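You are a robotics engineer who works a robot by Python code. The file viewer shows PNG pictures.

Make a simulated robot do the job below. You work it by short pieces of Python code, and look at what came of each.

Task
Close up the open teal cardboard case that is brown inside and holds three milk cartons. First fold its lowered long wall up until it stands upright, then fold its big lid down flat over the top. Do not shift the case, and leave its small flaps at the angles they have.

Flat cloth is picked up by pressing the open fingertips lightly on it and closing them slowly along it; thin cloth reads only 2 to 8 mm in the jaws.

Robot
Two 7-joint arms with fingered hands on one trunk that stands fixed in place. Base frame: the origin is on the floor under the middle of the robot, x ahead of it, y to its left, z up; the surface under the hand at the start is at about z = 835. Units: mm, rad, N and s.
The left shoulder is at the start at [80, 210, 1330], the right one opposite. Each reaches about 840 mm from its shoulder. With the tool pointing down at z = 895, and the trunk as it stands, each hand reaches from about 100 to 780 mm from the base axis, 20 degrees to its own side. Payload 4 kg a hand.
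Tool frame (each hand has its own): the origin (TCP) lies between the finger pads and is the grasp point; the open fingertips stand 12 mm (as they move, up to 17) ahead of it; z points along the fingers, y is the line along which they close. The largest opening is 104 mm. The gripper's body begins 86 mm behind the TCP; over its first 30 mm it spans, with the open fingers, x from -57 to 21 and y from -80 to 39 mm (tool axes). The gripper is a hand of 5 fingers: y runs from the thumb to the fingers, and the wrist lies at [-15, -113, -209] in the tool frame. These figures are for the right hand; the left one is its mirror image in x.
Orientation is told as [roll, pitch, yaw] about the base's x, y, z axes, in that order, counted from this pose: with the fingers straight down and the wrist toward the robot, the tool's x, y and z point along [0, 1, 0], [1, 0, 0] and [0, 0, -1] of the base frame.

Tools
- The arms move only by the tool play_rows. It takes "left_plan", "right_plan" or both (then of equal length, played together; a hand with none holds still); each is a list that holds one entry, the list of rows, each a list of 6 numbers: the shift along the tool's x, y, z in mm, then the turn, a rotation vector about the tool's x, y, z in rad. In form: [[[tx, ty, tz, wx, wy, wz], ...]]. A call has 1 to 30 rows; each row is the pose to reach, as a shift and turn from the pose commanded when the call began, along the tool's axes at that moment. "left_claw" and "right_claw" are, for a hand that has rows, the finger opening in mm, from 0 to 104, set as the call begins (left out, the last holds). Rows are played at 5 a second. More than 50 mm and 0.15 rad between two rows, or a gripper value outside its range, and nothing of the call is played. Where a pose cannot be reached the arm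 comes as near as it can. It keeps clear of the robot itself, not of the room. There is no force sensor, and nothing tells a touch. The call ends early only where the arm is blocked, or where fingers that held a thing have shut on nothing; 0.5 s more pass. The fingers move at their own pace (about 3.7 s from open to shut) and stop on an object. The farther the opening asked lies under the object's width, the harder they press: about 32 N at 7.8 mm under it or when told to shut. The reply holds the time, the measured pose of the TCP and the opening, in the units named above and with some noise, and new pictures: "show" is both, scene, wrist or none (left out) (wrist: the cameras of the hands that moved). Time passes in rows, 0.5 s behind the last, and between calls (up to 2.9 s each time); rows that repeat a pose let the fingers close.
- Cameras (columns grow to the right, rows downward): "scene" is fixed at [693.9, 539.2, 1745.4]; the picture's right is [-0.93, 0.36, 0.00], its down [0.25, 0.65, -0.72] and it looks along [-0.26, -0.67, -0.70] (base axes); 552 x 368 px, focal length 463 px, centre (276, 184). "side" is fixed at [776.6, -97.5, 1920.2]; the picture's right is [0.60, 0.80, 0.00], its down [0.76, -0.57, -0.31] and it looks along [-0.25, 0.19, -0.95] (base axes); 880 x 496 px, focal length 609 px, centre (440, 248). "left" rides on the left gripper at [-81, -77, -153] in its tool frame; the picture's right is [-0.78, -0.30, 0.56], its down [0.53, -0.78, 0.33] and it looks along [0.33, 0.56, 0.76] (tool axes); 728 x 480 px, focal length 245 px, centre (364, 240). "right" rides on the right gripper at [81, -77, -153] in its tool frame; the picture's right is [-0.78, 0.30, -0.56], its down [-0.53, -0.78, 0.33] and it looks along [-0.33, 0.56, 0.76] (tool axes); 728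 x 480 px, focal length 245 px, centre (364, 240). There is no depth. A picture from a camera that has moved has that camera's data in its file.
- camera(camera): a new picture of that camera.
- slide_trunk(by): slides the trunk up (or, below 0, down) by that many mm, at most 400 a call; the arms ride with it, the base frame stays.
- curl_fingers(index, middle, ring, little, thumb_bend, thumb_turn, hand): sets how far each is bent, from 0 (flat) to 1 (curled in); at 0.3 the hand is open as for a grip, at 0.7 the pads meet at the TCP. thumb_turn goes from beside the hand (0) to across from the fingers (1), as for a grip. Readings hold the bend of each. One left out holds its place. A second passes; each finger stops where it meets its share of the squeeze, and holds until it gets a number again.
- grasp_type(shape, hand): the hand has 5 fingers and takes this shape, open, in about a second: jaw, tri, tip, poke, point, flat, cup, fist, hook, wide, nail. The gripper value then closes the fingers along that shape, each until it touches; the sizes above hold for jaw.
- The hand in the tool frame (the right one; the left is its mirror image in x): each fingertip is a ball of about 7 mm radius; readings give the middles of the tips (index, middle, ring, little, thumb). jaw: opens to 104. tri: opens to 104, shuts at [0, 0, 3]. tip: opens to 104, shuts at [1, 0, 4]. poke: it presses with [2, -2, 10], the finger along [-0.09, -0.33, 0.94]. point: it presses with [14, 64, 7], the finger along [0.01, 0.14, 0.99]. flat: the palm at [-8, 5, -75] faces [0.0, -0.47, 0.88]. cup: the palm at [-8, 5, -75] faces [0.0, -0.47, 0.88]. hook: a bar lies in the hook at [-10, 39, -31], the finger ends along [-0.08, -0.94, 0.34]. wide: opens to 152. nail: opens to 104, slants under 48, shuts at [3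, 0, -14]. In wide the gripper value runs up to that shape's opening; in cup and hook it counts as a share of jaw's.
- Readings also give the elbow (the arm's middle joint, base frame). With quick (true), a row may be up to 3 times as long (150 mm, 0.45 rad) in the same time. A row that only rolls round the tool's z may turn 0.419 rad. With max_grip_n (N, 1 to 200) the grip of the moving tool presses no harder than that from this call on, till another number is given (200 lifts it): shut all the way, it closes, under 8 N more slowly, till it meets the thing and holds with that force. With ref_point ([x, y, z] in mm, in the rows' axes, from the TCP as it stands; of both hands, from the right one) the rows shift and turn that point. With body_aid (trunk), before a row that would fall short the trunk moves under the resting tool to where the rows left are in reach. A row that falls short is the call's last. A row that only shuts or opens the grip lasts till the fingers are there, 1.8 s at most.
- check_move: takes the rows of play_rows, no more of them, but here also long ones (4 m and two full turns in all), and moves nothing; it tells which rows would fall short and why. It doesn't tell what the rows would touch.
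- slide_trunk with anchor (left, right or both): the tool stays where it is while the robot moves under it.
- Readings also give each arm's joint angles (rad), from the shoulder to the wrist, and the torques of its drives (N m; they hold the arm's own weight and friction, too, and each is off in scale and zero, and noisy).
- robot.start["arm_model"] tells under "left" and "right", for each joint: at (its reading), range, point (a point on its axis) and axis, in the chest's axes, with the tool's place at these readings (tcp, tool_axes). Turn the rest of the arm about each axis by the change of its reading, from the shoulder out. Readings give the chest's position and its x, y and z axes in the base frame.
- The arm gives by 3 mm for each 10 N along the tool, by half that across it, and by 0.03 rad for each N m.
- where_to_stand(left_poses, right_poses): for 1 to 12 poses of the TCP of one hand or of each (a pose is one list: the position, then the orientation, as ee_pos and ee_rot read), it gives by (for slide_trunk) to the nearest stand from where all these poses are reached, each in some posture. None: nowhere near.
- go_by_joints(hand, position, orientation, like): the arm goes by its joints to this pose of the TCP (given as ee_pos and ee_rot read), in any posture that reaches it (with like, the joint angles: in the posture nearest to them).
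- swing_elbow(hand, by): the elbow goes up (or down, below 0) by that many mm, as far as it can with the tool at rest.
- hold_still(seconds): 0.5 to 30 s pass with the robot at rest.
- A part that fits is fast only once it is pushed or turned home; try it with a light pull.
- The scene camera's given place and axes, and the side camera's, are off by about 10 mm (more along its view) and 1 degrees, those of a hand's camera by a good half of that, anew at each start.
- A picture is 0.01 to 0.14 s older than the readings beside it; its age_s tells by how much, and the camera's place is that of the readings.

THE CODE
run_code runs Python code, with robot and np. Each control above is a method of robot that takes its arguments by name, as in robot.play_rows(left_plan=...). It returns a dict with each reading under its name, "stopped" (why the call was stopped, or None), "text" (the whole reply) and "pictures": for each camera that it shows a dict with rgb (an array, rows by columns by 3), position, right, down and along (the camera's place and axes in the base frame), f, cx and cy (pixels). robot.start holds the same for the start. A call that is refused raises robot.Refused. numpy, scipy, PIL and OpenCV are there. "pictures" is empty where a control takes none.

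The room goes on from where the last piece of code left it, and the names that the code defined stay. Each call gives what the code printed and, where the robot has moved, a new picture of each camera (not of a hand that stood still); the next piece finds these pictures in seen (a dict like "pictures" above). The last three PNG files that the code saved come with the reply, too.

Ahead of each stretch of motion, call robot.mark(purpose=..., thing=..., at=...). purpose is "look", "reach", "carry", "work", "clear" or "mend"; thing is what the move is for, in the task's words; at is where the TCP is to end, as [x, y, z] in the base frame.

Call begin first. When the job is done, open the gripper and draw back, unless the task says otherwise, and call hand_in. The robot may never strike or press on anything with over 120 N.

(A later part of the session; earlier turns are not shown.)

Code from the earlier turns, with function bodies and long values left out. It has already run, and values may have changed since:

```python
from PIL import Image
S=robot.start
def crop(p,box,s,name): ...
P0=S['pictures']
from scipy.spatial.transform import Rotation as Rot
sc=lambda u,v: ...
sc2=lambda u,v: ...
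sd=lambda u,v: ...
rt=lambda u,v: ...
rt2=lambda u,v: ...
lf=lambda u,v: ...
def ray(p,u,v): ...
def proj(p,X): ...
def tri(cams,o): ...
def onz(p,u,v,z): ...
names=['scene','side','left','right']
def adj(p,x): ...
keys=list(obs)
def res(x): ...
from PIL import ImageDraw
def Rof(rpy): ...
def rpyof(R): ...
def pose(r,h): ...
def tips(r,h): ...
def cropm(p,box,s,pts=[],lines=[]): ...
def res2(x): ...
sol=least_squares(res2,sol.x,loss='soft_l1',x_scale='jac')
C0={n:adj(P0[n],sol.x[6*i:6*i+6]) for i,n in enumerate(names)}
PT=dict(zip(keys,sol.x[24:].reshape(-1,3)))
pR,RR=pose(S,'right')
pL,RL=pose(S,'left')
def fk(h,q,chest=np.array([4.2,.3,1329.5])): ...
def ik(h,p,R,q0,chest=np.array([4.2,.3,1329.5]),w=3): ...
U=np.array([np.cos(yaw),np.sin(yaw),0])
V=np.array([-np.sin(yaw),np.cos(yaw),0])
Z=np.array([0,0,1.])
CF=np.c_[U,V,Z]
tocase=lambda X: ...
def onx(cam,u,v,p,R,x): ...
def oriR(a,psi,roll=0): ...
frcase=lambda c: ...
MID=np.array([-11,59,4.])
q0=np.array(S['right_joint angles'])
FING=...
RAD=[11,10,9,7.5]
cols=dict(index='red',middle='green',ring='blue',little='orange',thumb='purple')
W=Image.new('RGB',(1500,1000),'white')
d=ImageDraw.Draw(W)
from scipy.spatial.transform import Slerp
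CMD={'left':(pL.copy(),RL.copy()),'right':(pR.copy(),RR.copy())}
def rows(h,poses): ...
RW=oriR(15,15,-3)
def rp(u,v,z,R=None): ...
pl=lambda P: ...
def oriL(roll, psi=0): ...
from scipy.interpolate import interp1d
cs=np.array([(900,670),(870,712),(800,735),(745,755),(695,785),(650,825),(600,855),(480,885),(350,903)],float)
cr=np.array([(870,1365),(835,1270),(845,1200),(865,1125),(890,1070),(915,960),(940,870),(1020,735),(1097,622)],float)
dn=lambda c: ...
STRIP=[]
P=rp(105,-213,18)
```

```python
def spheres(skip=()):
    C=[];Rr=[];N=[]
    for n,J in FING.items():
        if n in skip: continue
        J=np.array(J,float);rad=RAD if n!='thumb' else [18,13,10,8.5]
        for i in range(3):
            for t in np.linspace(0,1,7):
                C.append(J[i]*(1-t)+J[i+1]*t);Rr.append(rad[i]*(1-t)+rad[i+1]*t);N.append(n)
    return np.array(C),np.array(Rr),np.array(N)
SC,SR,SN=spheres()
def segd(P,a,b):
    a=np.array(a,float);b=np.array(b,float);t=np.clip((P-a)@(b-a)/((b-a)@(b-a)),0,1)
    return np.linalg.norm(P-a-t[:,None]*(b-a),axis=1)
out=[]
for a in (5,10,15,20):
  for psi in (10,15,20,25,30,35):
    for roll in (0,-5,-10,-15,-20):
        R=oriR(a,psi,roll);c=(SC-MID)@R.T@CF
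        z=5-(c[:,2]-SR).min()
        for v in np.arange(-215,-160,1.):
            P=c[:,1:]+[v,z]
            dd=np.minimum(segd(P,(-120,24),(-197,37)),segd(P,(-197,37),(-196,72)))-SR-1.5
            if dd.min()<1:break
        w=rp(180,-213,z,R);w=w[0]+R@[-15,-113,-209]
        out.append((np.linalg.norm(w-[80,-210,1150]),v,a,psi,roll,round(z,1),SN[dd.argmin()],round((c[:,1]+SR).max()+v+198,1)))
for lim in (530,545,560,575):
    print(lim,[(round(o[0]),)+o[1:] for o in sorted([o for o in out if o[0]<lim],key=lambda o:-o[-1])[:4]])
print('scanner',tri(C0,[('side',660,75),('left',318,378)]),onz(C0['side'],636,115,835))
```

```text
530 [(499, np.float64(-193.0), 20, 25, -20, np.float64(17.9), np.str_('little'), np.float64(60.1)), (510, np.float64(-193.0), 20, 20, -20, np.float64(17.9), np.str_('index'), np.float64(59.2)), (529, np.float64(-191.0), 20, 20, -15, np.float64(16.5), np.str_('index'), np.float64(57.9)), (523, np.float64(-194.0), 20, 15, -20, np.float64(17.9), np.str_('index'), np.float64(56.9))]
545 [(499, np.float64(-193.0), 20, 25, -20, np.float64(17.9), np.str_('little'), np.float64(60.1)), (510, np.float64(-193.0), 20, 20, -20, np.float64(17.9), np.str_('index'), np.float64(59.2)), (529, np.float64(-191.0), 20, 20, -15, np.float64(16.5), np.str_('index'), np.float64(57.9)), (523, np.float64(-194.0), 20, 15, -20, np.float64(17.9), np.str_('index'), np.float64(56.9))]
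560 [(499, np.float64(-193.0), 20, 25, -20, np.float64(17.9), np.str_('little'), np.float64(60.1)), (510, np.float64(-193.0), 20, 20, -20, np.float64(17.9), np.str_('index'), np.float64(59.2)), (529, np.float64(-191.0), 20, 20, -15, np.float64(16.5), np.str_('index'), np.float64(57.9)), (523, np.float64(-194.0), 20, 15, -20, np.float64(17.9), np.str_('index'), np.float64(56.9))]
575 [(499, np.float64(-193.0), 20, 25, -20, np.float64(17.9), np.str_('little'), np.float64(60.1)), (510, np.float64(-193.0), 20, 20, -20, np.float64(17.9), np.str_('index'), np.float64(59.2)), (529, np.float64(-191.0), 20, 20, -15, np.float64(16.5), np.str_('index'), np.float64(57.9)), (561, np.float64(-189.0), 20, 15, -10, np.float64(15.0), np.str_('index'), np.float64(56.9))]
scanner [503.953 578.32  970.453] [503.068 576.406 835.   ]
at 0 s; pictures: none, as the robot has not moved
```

```python
out2=[]
for o in out:
    R=oriR(*o[2:5]);c=(SC-MID)@R.T@CF
    dep=sorted([(c[SN==n][-1,1]+o[1]+198) for n in ('index','middle','ring','little')])
    out2.append((round(o[0]),float(o[1]),*o[2:5],float(o[5]),str(o[6]),round(float(dep[-1]),1),round(float(dep[-2]),1)))
for lim in (515,530,545,560,575):
    print(lim,sorted([o for o in out2 if o[0]<lim],key=lambda o:-o[-1]-o[-2])[:4])
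W=Image.new('RGB',(1500,1000),'white');d=ImageDraw.Draw(W)
for i,(a,psi,roll) in enumerate([(10,20,-10),(10,25,-10),(10,20,-15),(5,25,-12),(15,20,-12),(5,30,-10)]):
    R=oriR(a,psi,roll);p=frcase([180,-187,18])-R@MID
    f=lambda v,z:((i%3)*500+(v+270)*3.2,(i//3)*500+480-z*3.2)
    d.line([f(-270,0),f(-120,0)],fill='black');d.line([f(-120,24),f(-197,37),f(-196,72)],fill='brown',width=9)
    d.text(f(-265,140),str((a,psi,roll)),fill='black')
    for n,J in FING.items():
        c=[tocase(p+R@np.array(j)) for j in J]
        if n!='thumb':
            d.line([f(x[1],x[2]) for x in c],fill=cols[n])
            for x,r in zip(c,RAD): d.ellipse([f(x[1]-r,x[2]+r),f(x[1]+r,x[2]-r)],outline=cols[n])
    for dz in (-90,-180):
        ch=np.array([4.2,.3,1329.5+dz]);q,e=ik('right',p-25*V,R,q0,ch,w=1);print((a,psi,roll),dz,np.round(q,2),round(e,1),'wrist',np.round(p+R@[-15,-113,-209]),'elbow',np.round(fk('right',q,ch)[2][3]))
W.save('a.png')
```

```text
515 [(487, -190.0, 5, 35, -20, 19.9, 'little', 13.7, 8.0), (512, -190.0, 10, 30, -15, 17.2, 'little', 12.6, 8.0), (503, -190.0, 5, 30, -20, 19.9, 'index', 12.4, 8.0), (496, -190.0, 10, 30, -20, 18.6, 'index', 12.4, 8.0)]
530 [(517, -186.0, 5, 30, -15, 18.5, 'little', 16.6, 12.0), (527, -187.0, 10, 25, -15, 17.2, 'index', 14.2, 11.0), (487, -190.0, 5, 35, -20, 19.9, 'little', 13.7, 8.0), (512, -190.0, 10, 30, -15, 17.2, 'little', 12.6, 8.0)]
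545 [(517, -186.0, 5, 30, -15, 18.5, 'little', 16.6, 12.0), (534, -187.0, 5, 25, -15, 18.5, 'index', 14.2, 11.0), (527, -187.0, 10, 25, -15, 17.2, 'index', 14.2, 11.0), (543, -188.0, 10, 25, -10, 16.7, 'little', 13.3, 10.0)]
560 [(549, -184.0, 5, 25, -10, 18.3, 'little', 17.3, 14.0), (517, -186.0, 5, 30, -15, 18.5, 'little', 16.6, 12.0), (559, -185.0, 10, 20, -10, 16.7, 'index', 14.8, 13.0), (534, -187.0, 5, 25, -15, 18.5, 'index', 14.2, 11.0)]
575 [(549, -184.0, 5, 25, -10, 18.3, 'little', 17.3, 14.0), (517, -186.0, 5, 30, -15, 18.5, 'little', 16.6, 12.0), (566, -185.0, 5, 20, -10, 18.3, 'index', 14.9, 13.0), (559, -185.0, 10, 20, -10, 16.7, 'index', 14.8, 13.0)]
(10, 20, -10) -90 [ 0.43  1.05 -0.23  0.41  0.97 -1.38  1.33] 0.0 wrist [ 590. -388. 1056.] elbow [ 306. -318. 1074.]
(10, 20, -10) -180 [ 0.44  1.09 -0.18  0.63  0.92 -1.57  1.53] 0.0 wrist [ 590. -388. 1056.] elbow [ 311. -322.  993.]
(10, 25, -10) -90 [ 0.43  0.96 -0.2   0.57  0.92 -1.37  1.46] 0.0 wrist [ 576. -380. 1056.] elbow [ 291. -312. 1052.]
(10, 25, -10) -180 [ 0.43  1.02 -0.16  0.76  0.87 -1.55  1.64] 0.0 wrist [ 576. -380. 1056.] elbow [ 302. -316.  976.]
(10, 20, -15) -90 [ 0.44  0.95 -0.2   0.57  0.95 -1.36  1.32] 0.0 wrist [ 573. -383. 1051.] elbow [ 289. -313. 1049.]
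(10, 20, -15) -180 [ 0.44  1.01 -0.16  0.77  0.9  -1.55  1.51] 0.0 wrist [ 573. -383. 1051.] elbow [ 299. -317.  973.]
(5, 25, -12) -90 [ 0.45  0.94 -0.16  0.54  0.99 -1.36  1.35] 0.0 wrist [ 566. -394. 1038.] elbow [ 286. -314. 1047.]
(5, 25, -12) -180 [ 0.45  0.99 -0.12  0.76  0.94 -1.53  1.55] 0.0 wrist [ 566. -394. 1038.] elbow [ 294. -317.  967.]
(15, 20, -12) -90 [ 0.42  0.99 -0.24  0.57  0.88 -1.38  1.43] 0.0 wrist [ 586. -367. 1069.] elbow [ 297. -311. 1058.]
(15, 20, -12) -180 [ 0.42  1.06 -0.2   0.74  0.84 -1.57  1.59] 0.0 wrist [ 586. -367. 1069.] elbow [ 308. -316.  985.]
(5, 30, -10) -90 [ 0.45  0.89 -0.15  0.64  0.96 -1.34  1.48] 0.0 wrist [ 558. -387. 1039.] elbow [ 277. -308. 1035.]
(5, 30, -10) -180 [ 0.44  0.94 -0.1   0.84  0.9  -1.52  1.67] 0.0 wrist [ 558. -387. 1039.] elbow [ 288. -311.  957.]
at 0 s; pictures: a.png
```

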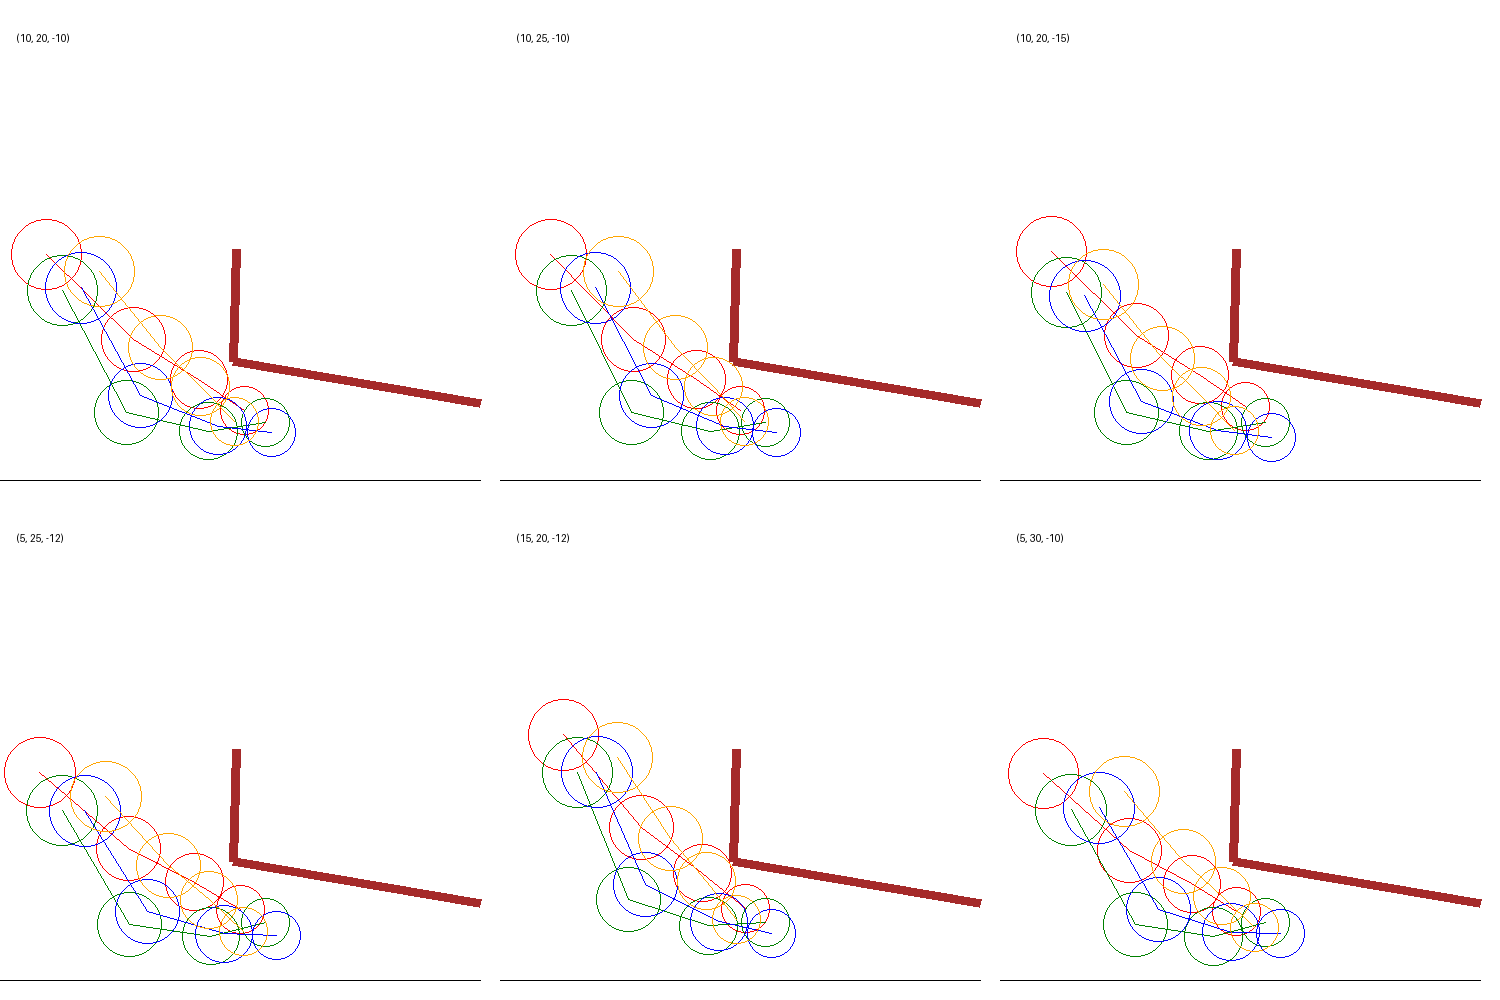

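```python
RW=oriR(8,23,-10);UW=203
def prof(n,k=3):
    w=np.minimum(1,np.minimum(np.arange(1,n+1),np.arange(n,0,-1))/k);return np.cumsum(w)/w.sum()
def line(A,B,n,k=3):
    s=Slerp([0,1],Rot.from_matrix([A[1],B[1]]))
    return [(A[0]+(B[0]-A[0])*t,s(min(t,1)).as_matrix()) for t in prof(n,k)]
def report(r):
    print('t',r['time_s'],'stopped',r['stopped'],'chest',r.get('chest position'))
    for h in('left','right'):
        p,R=pose(r,h)
        print(h,p,'err',np.round(p-CMD[h][0],1),np.round(Rot.from_matrix(R@CMD[h][1].T).as_rotvec(),3),'q',r[h+'_joint angles'],'tau',r[h+'_joint torques'],'elbow',r[h+'_elbow'],'bend',r[h+'_bend'])
        print('   tips',np.round(tocase(tips(r,h)),1).tolist())
def play(left=None,right=None,**kw):
    global last
    a={}
    if left:a['left_plan']=rows('left',left)
    if right:a['right_plan']=rows('right',right)
    r=robot.play_rows(**a,**kw);last=r
    if left:CMD['left']=left[-1]
    if right:CMD['right']=right[-1]
    report(r);return r
Lw=(frcase([130,330,315+200]),oriL(75))
Lp=line(CMD['left'],Lw,17);Rp=line(CMD['right'],rp(UW,-222,100+200),17)
ck=robot.check_move(left_plan=rows('left',Lp),right_plan=rows('right',Rp))['text'];print(ck)
if 'every row is in reach' in ck:
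    robot.mark(purpose='reach',thing='lowered long wall of the case',at=[float(x) for x in rp(UW,-186,18)[0]])
    r=play(Lp,Rp)
```

```text
every row is in reach
left fingertips at the last pose, as now bent (base frame): [[660.0, 284.0, 1355.0], [661.0, 288.0, 1338.0], [662.0, 296.0, 1323.0], [657.0, 318.0, 1313.0], [543.0, 280.0, 1349.0]]
right fingertips at the last pose, as now bent (base frame): [[720.0, -269.0, 1140.0], [705.0, -263.0, 1136.0], [688.0, -261.0, 1133.0], [667.0, -273.0, 1135.0], [701.0, -246.0, 1253.0]]
t 4.7 stopped None chest [4.6, 0.3, 1329.8]
left [ 603.3  286.4 1350. ] err [-0.4  0.6  0. ] [-0.002 -0.004  0.002] q [0.822, 1.166, -0.396, 1.138, 1.655, -1.422, 0.55] tau [-0.84, 15.13, 3.23, 3.36, 0.92, 0.97, -0.13] elbow [257.7, 412.0, 1195.5] bend [0.3, 0.3, 0.3, 0.3, 0.3, 0.97]
   tips [[188.0, 326.7, 520.3], [188.2, 329.4, 503.4], [190.1, 338.2, 488.3], [187.4, 360.5, 478.1], [70.9, 328.3, 514.3]]
right [ 705.8 -257.  1196. ] err [-1.5  0.9  1. ] [-0.004 -0.004 -0.001] q [0.517, 1.302, -0.428, 0.609, 1.196, -1.587, 1.703] tau [0.52, 15.67, 1.42, 3.76, 0.69, 0.02, 0.0] elbow [320.1, -359.4, 1232.8] bend [0.3, 0.3, 0.3, 0.3, 0.3, 0.97]
   tips [[216.7, -228.3, 304.9], [201.8, -222.3, 301.1], [184.7, -218.6, 297.3], [163.1, -229.5, 300.7], [198.2, -203.8, 418.0]]
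at 5 s; pictures: scene, right, left, side
```

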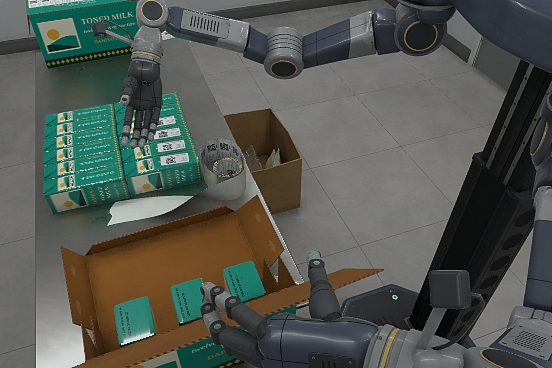

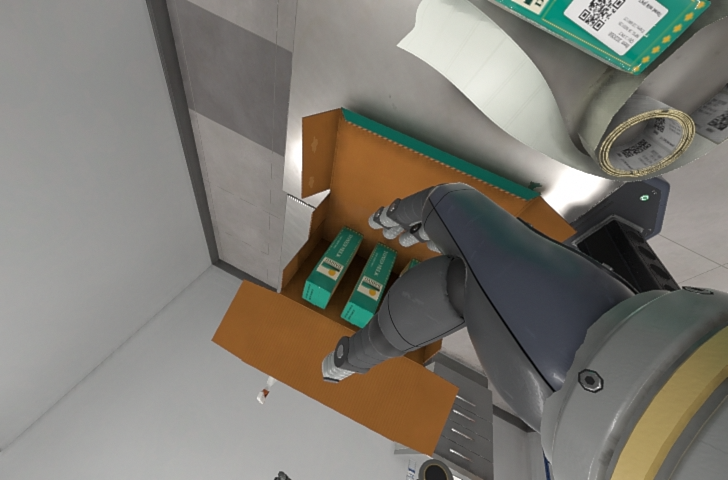

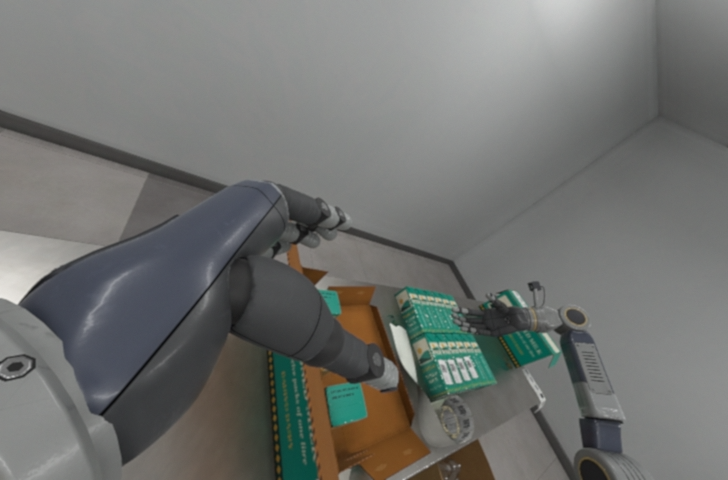

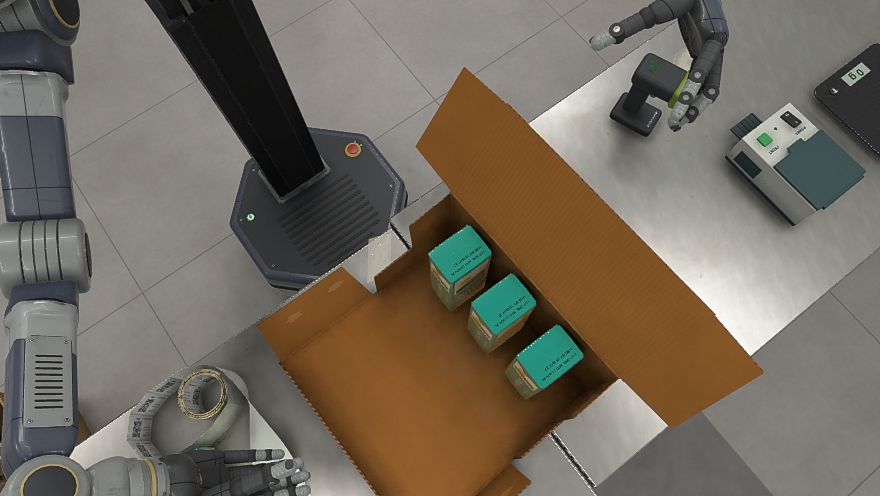

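```python
P1=dict(seen);r1=last
def fix(name,p):
    i=names.index(name);x=sol.x[6*i:6*i+6]
    if name in('scene','side'):return adj(p,x)
    B0=np.array([P0[name][k] for k in('right','down','along')]).T;B=np.array([p[k] for k in('right','down','along')]).T
    M=B@B0.T
    return adj(p,np.r_[M@x[:3],M@x[3:]])
C1={n:fix(n,P1[n]) for n in P1}
allp=[PT[k] for k in keys]
cropm(C1['right'],(200,0,600,470),3,allp).save('a.png')
cropm(C1['scene'],(90,60,400,368),4,list(tips(r1,'right'))+list(tips(r1,'left'))).save('b.png')
W=Image.new('RGB',(1500,800));W.paste(cropm(C1['side'],(580,0,730,150),5,tips(r1,'left')),(0,0));W.paste(cropm(C1['side'],(180,346,330,496),5,tips(r1,'right')),(750,0));W.save('c.png')
```

```text
at 5 s; pictures: a.png, b.png, c.png
```

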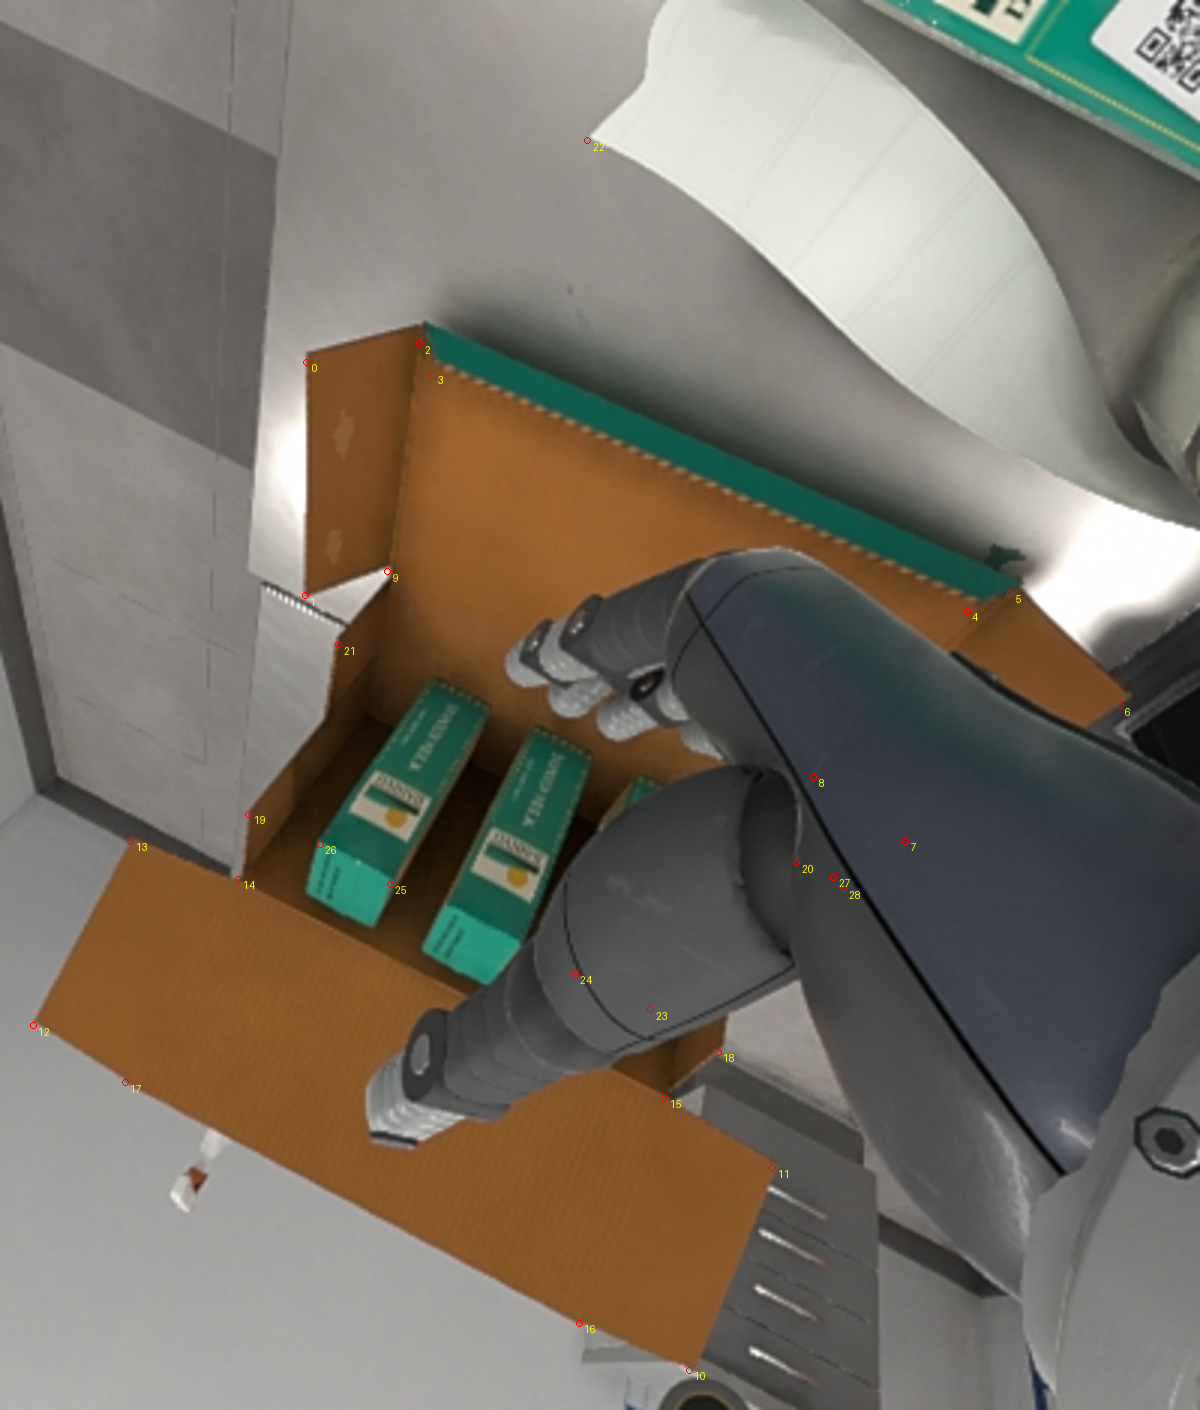

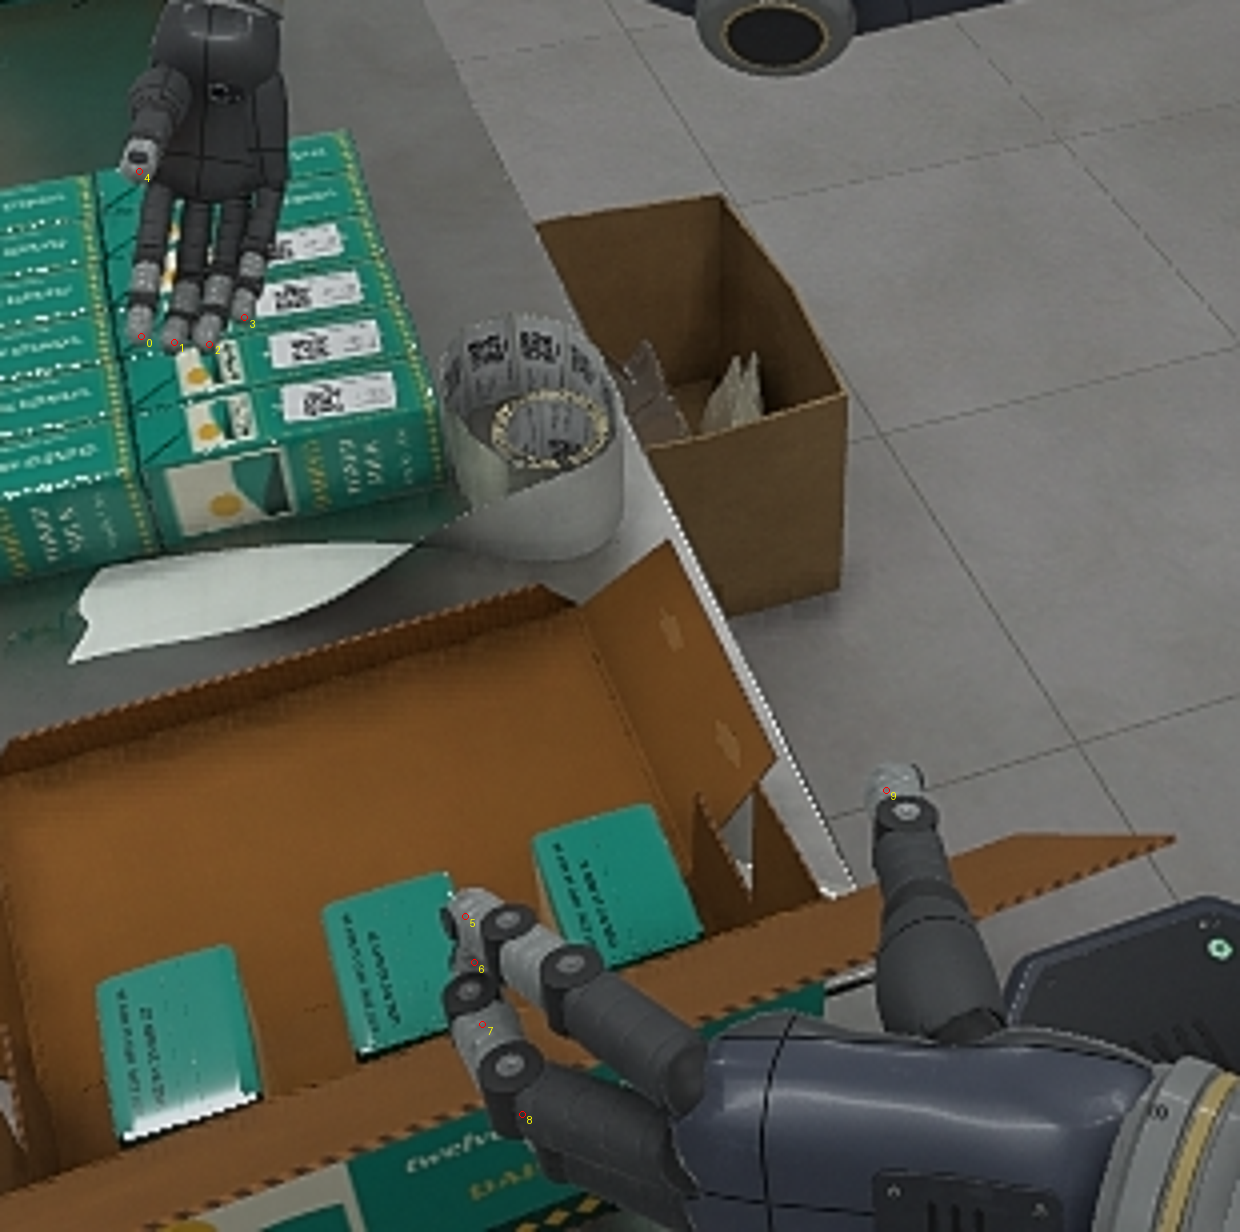

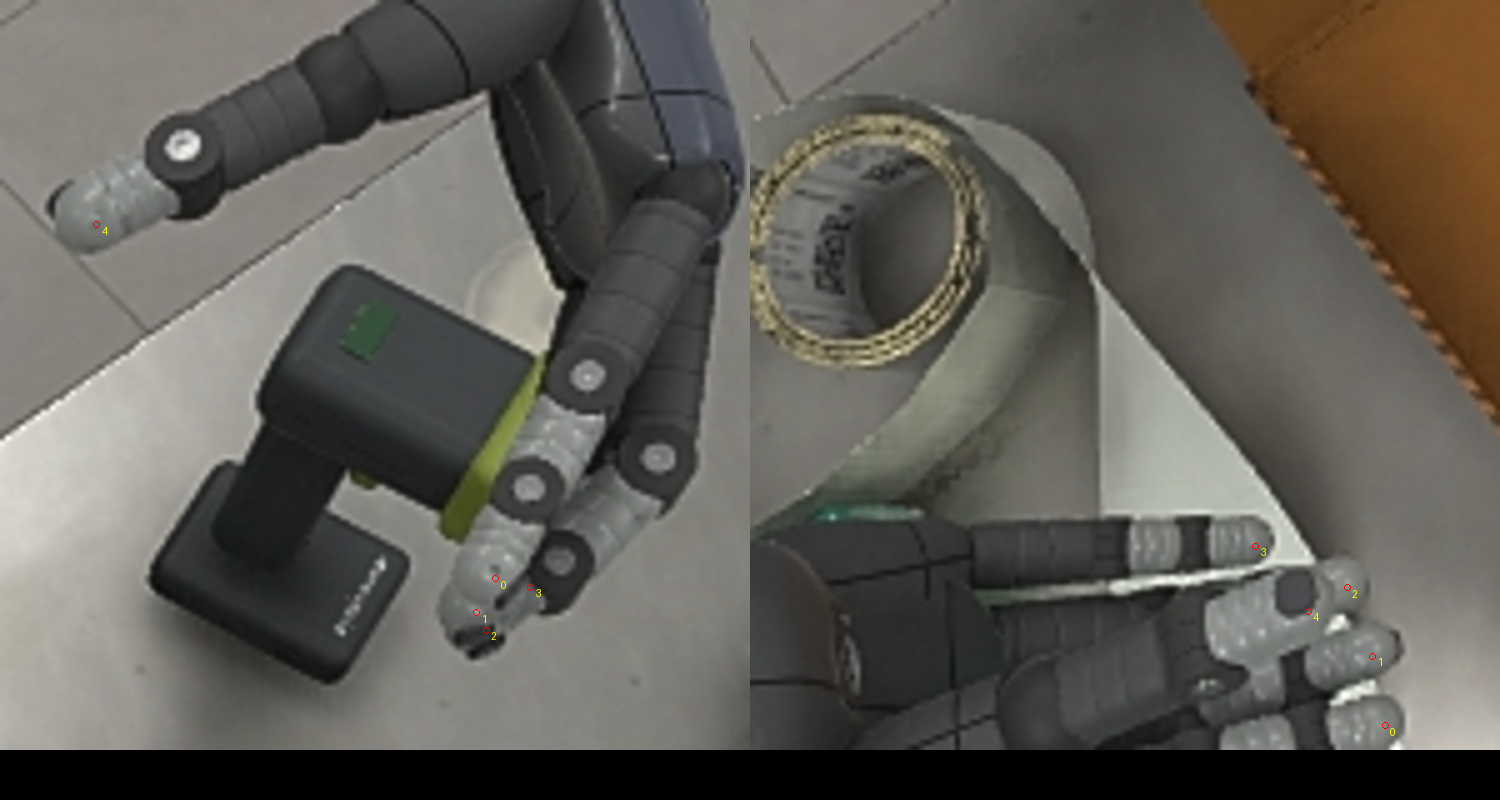

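```python
r=robot.slide_trunk(by=-200);last=r
for h in CMD:CMD[h]=(CMD[h][0]-200*Z,CMD[h][1])
report(r)
```

```text
t 7.8 stopped None chest [3.3, 0.5, 1130.8]
left [ 600.7  286.8 1151.4] err [-3.   1.   1.4] [-0.002 -0.004  0.002] q [0.822, 1.166, -0.396, 1.138, 1.655, -1.422, 0.55] tau [-1.04, 14.38, 3.01, 3.57, 0.86, 1.03, -0.22] elbow [257.2, 410.9, 996.1] bend [0.3, 0.3, 0.3, 0.3, 0.3, 0.97]
   tips [[185.5, 327.2, 321.7], [185.6, 330.0, 304.8], [187.5, 338.7, 289.7], [184.9, 361.0, 279.5], [68.3, 328.9, 315.7]]
right [ 705.7 -258.3  998.6] err [-1.6 -0.4  3.6] [-0.005 -0.005 -0.001] q [0.524, 1.307, -0.459, 0.604, 1.223, -1.578, 1.705] tau [-0.08, 15.87, 1.41, 3.46, 0.73, 0.21, -0.04] elbow [320.3, -358.4, 1035.4] bend [0.3, 0.3, 0.3, 0.3, 0.3, 0.97]
   tips [[216.6, -229.7, 107.5], [201.7, -223.7, 103.7], [184.5, -220.0, 99.9], [163.0, -230.9, 103.3], [198.0, -205.0, 220.6]]
at 8 s; pictures: scene, right, left, side
```

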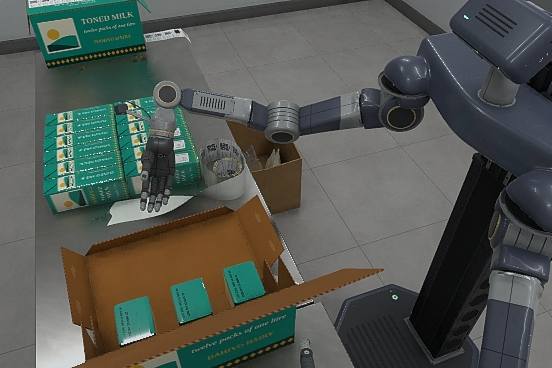

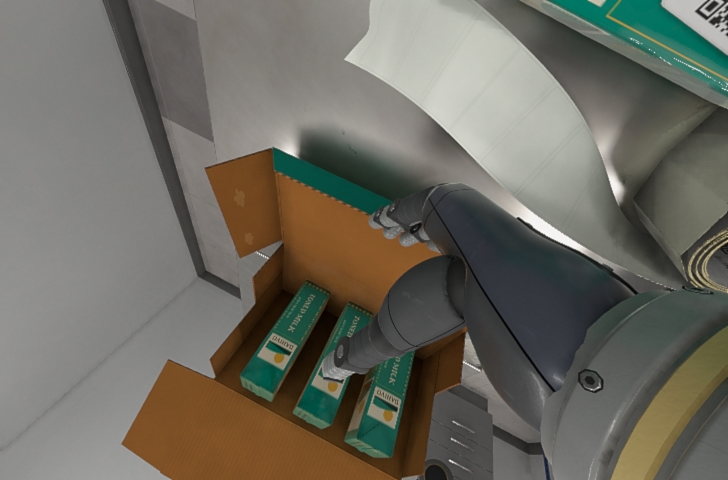

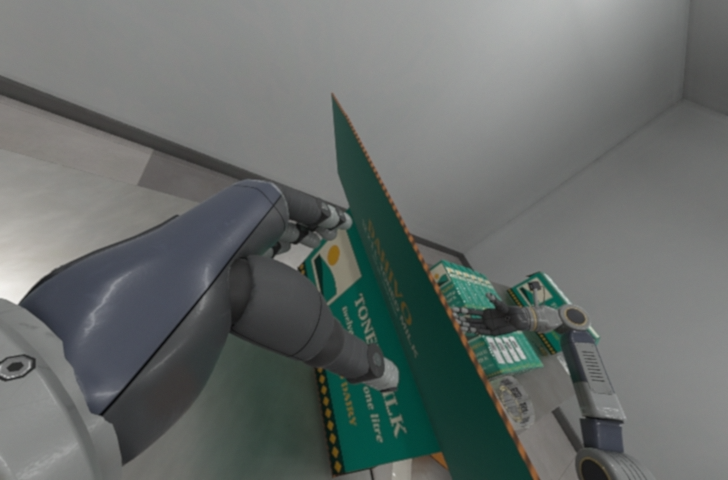

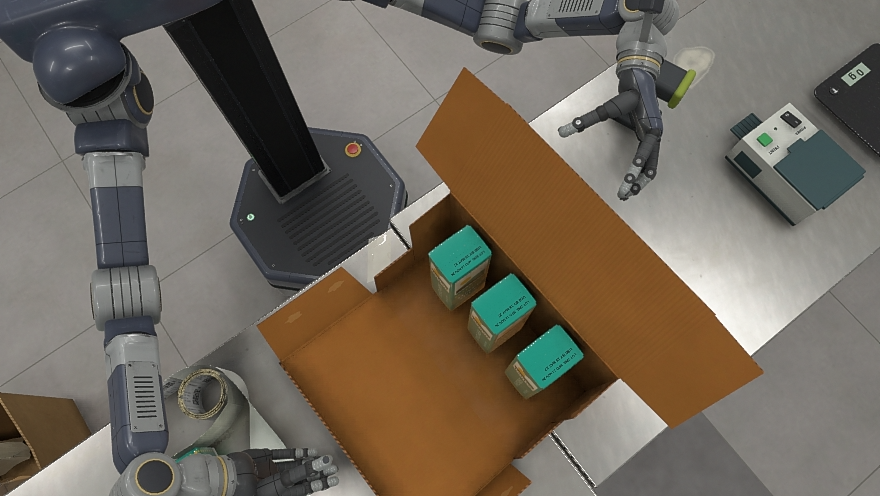

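```python
P2=dict(seen);r2=last
C2={n:fix(n,P2[n]) for n in P2}
cropm(C2['right'],(180,0,728,480),3,allp).save('a.png')
cropm(C2['side'],(180,296,430,496),5,tips(r2,'right')).save('b.png')
cropm(C2['scene'],(50,120,300,290),5,tips(r2,'right')).save('c.png')
```

```text
at 8 s; pictures: a.png, b.png, c.png
```

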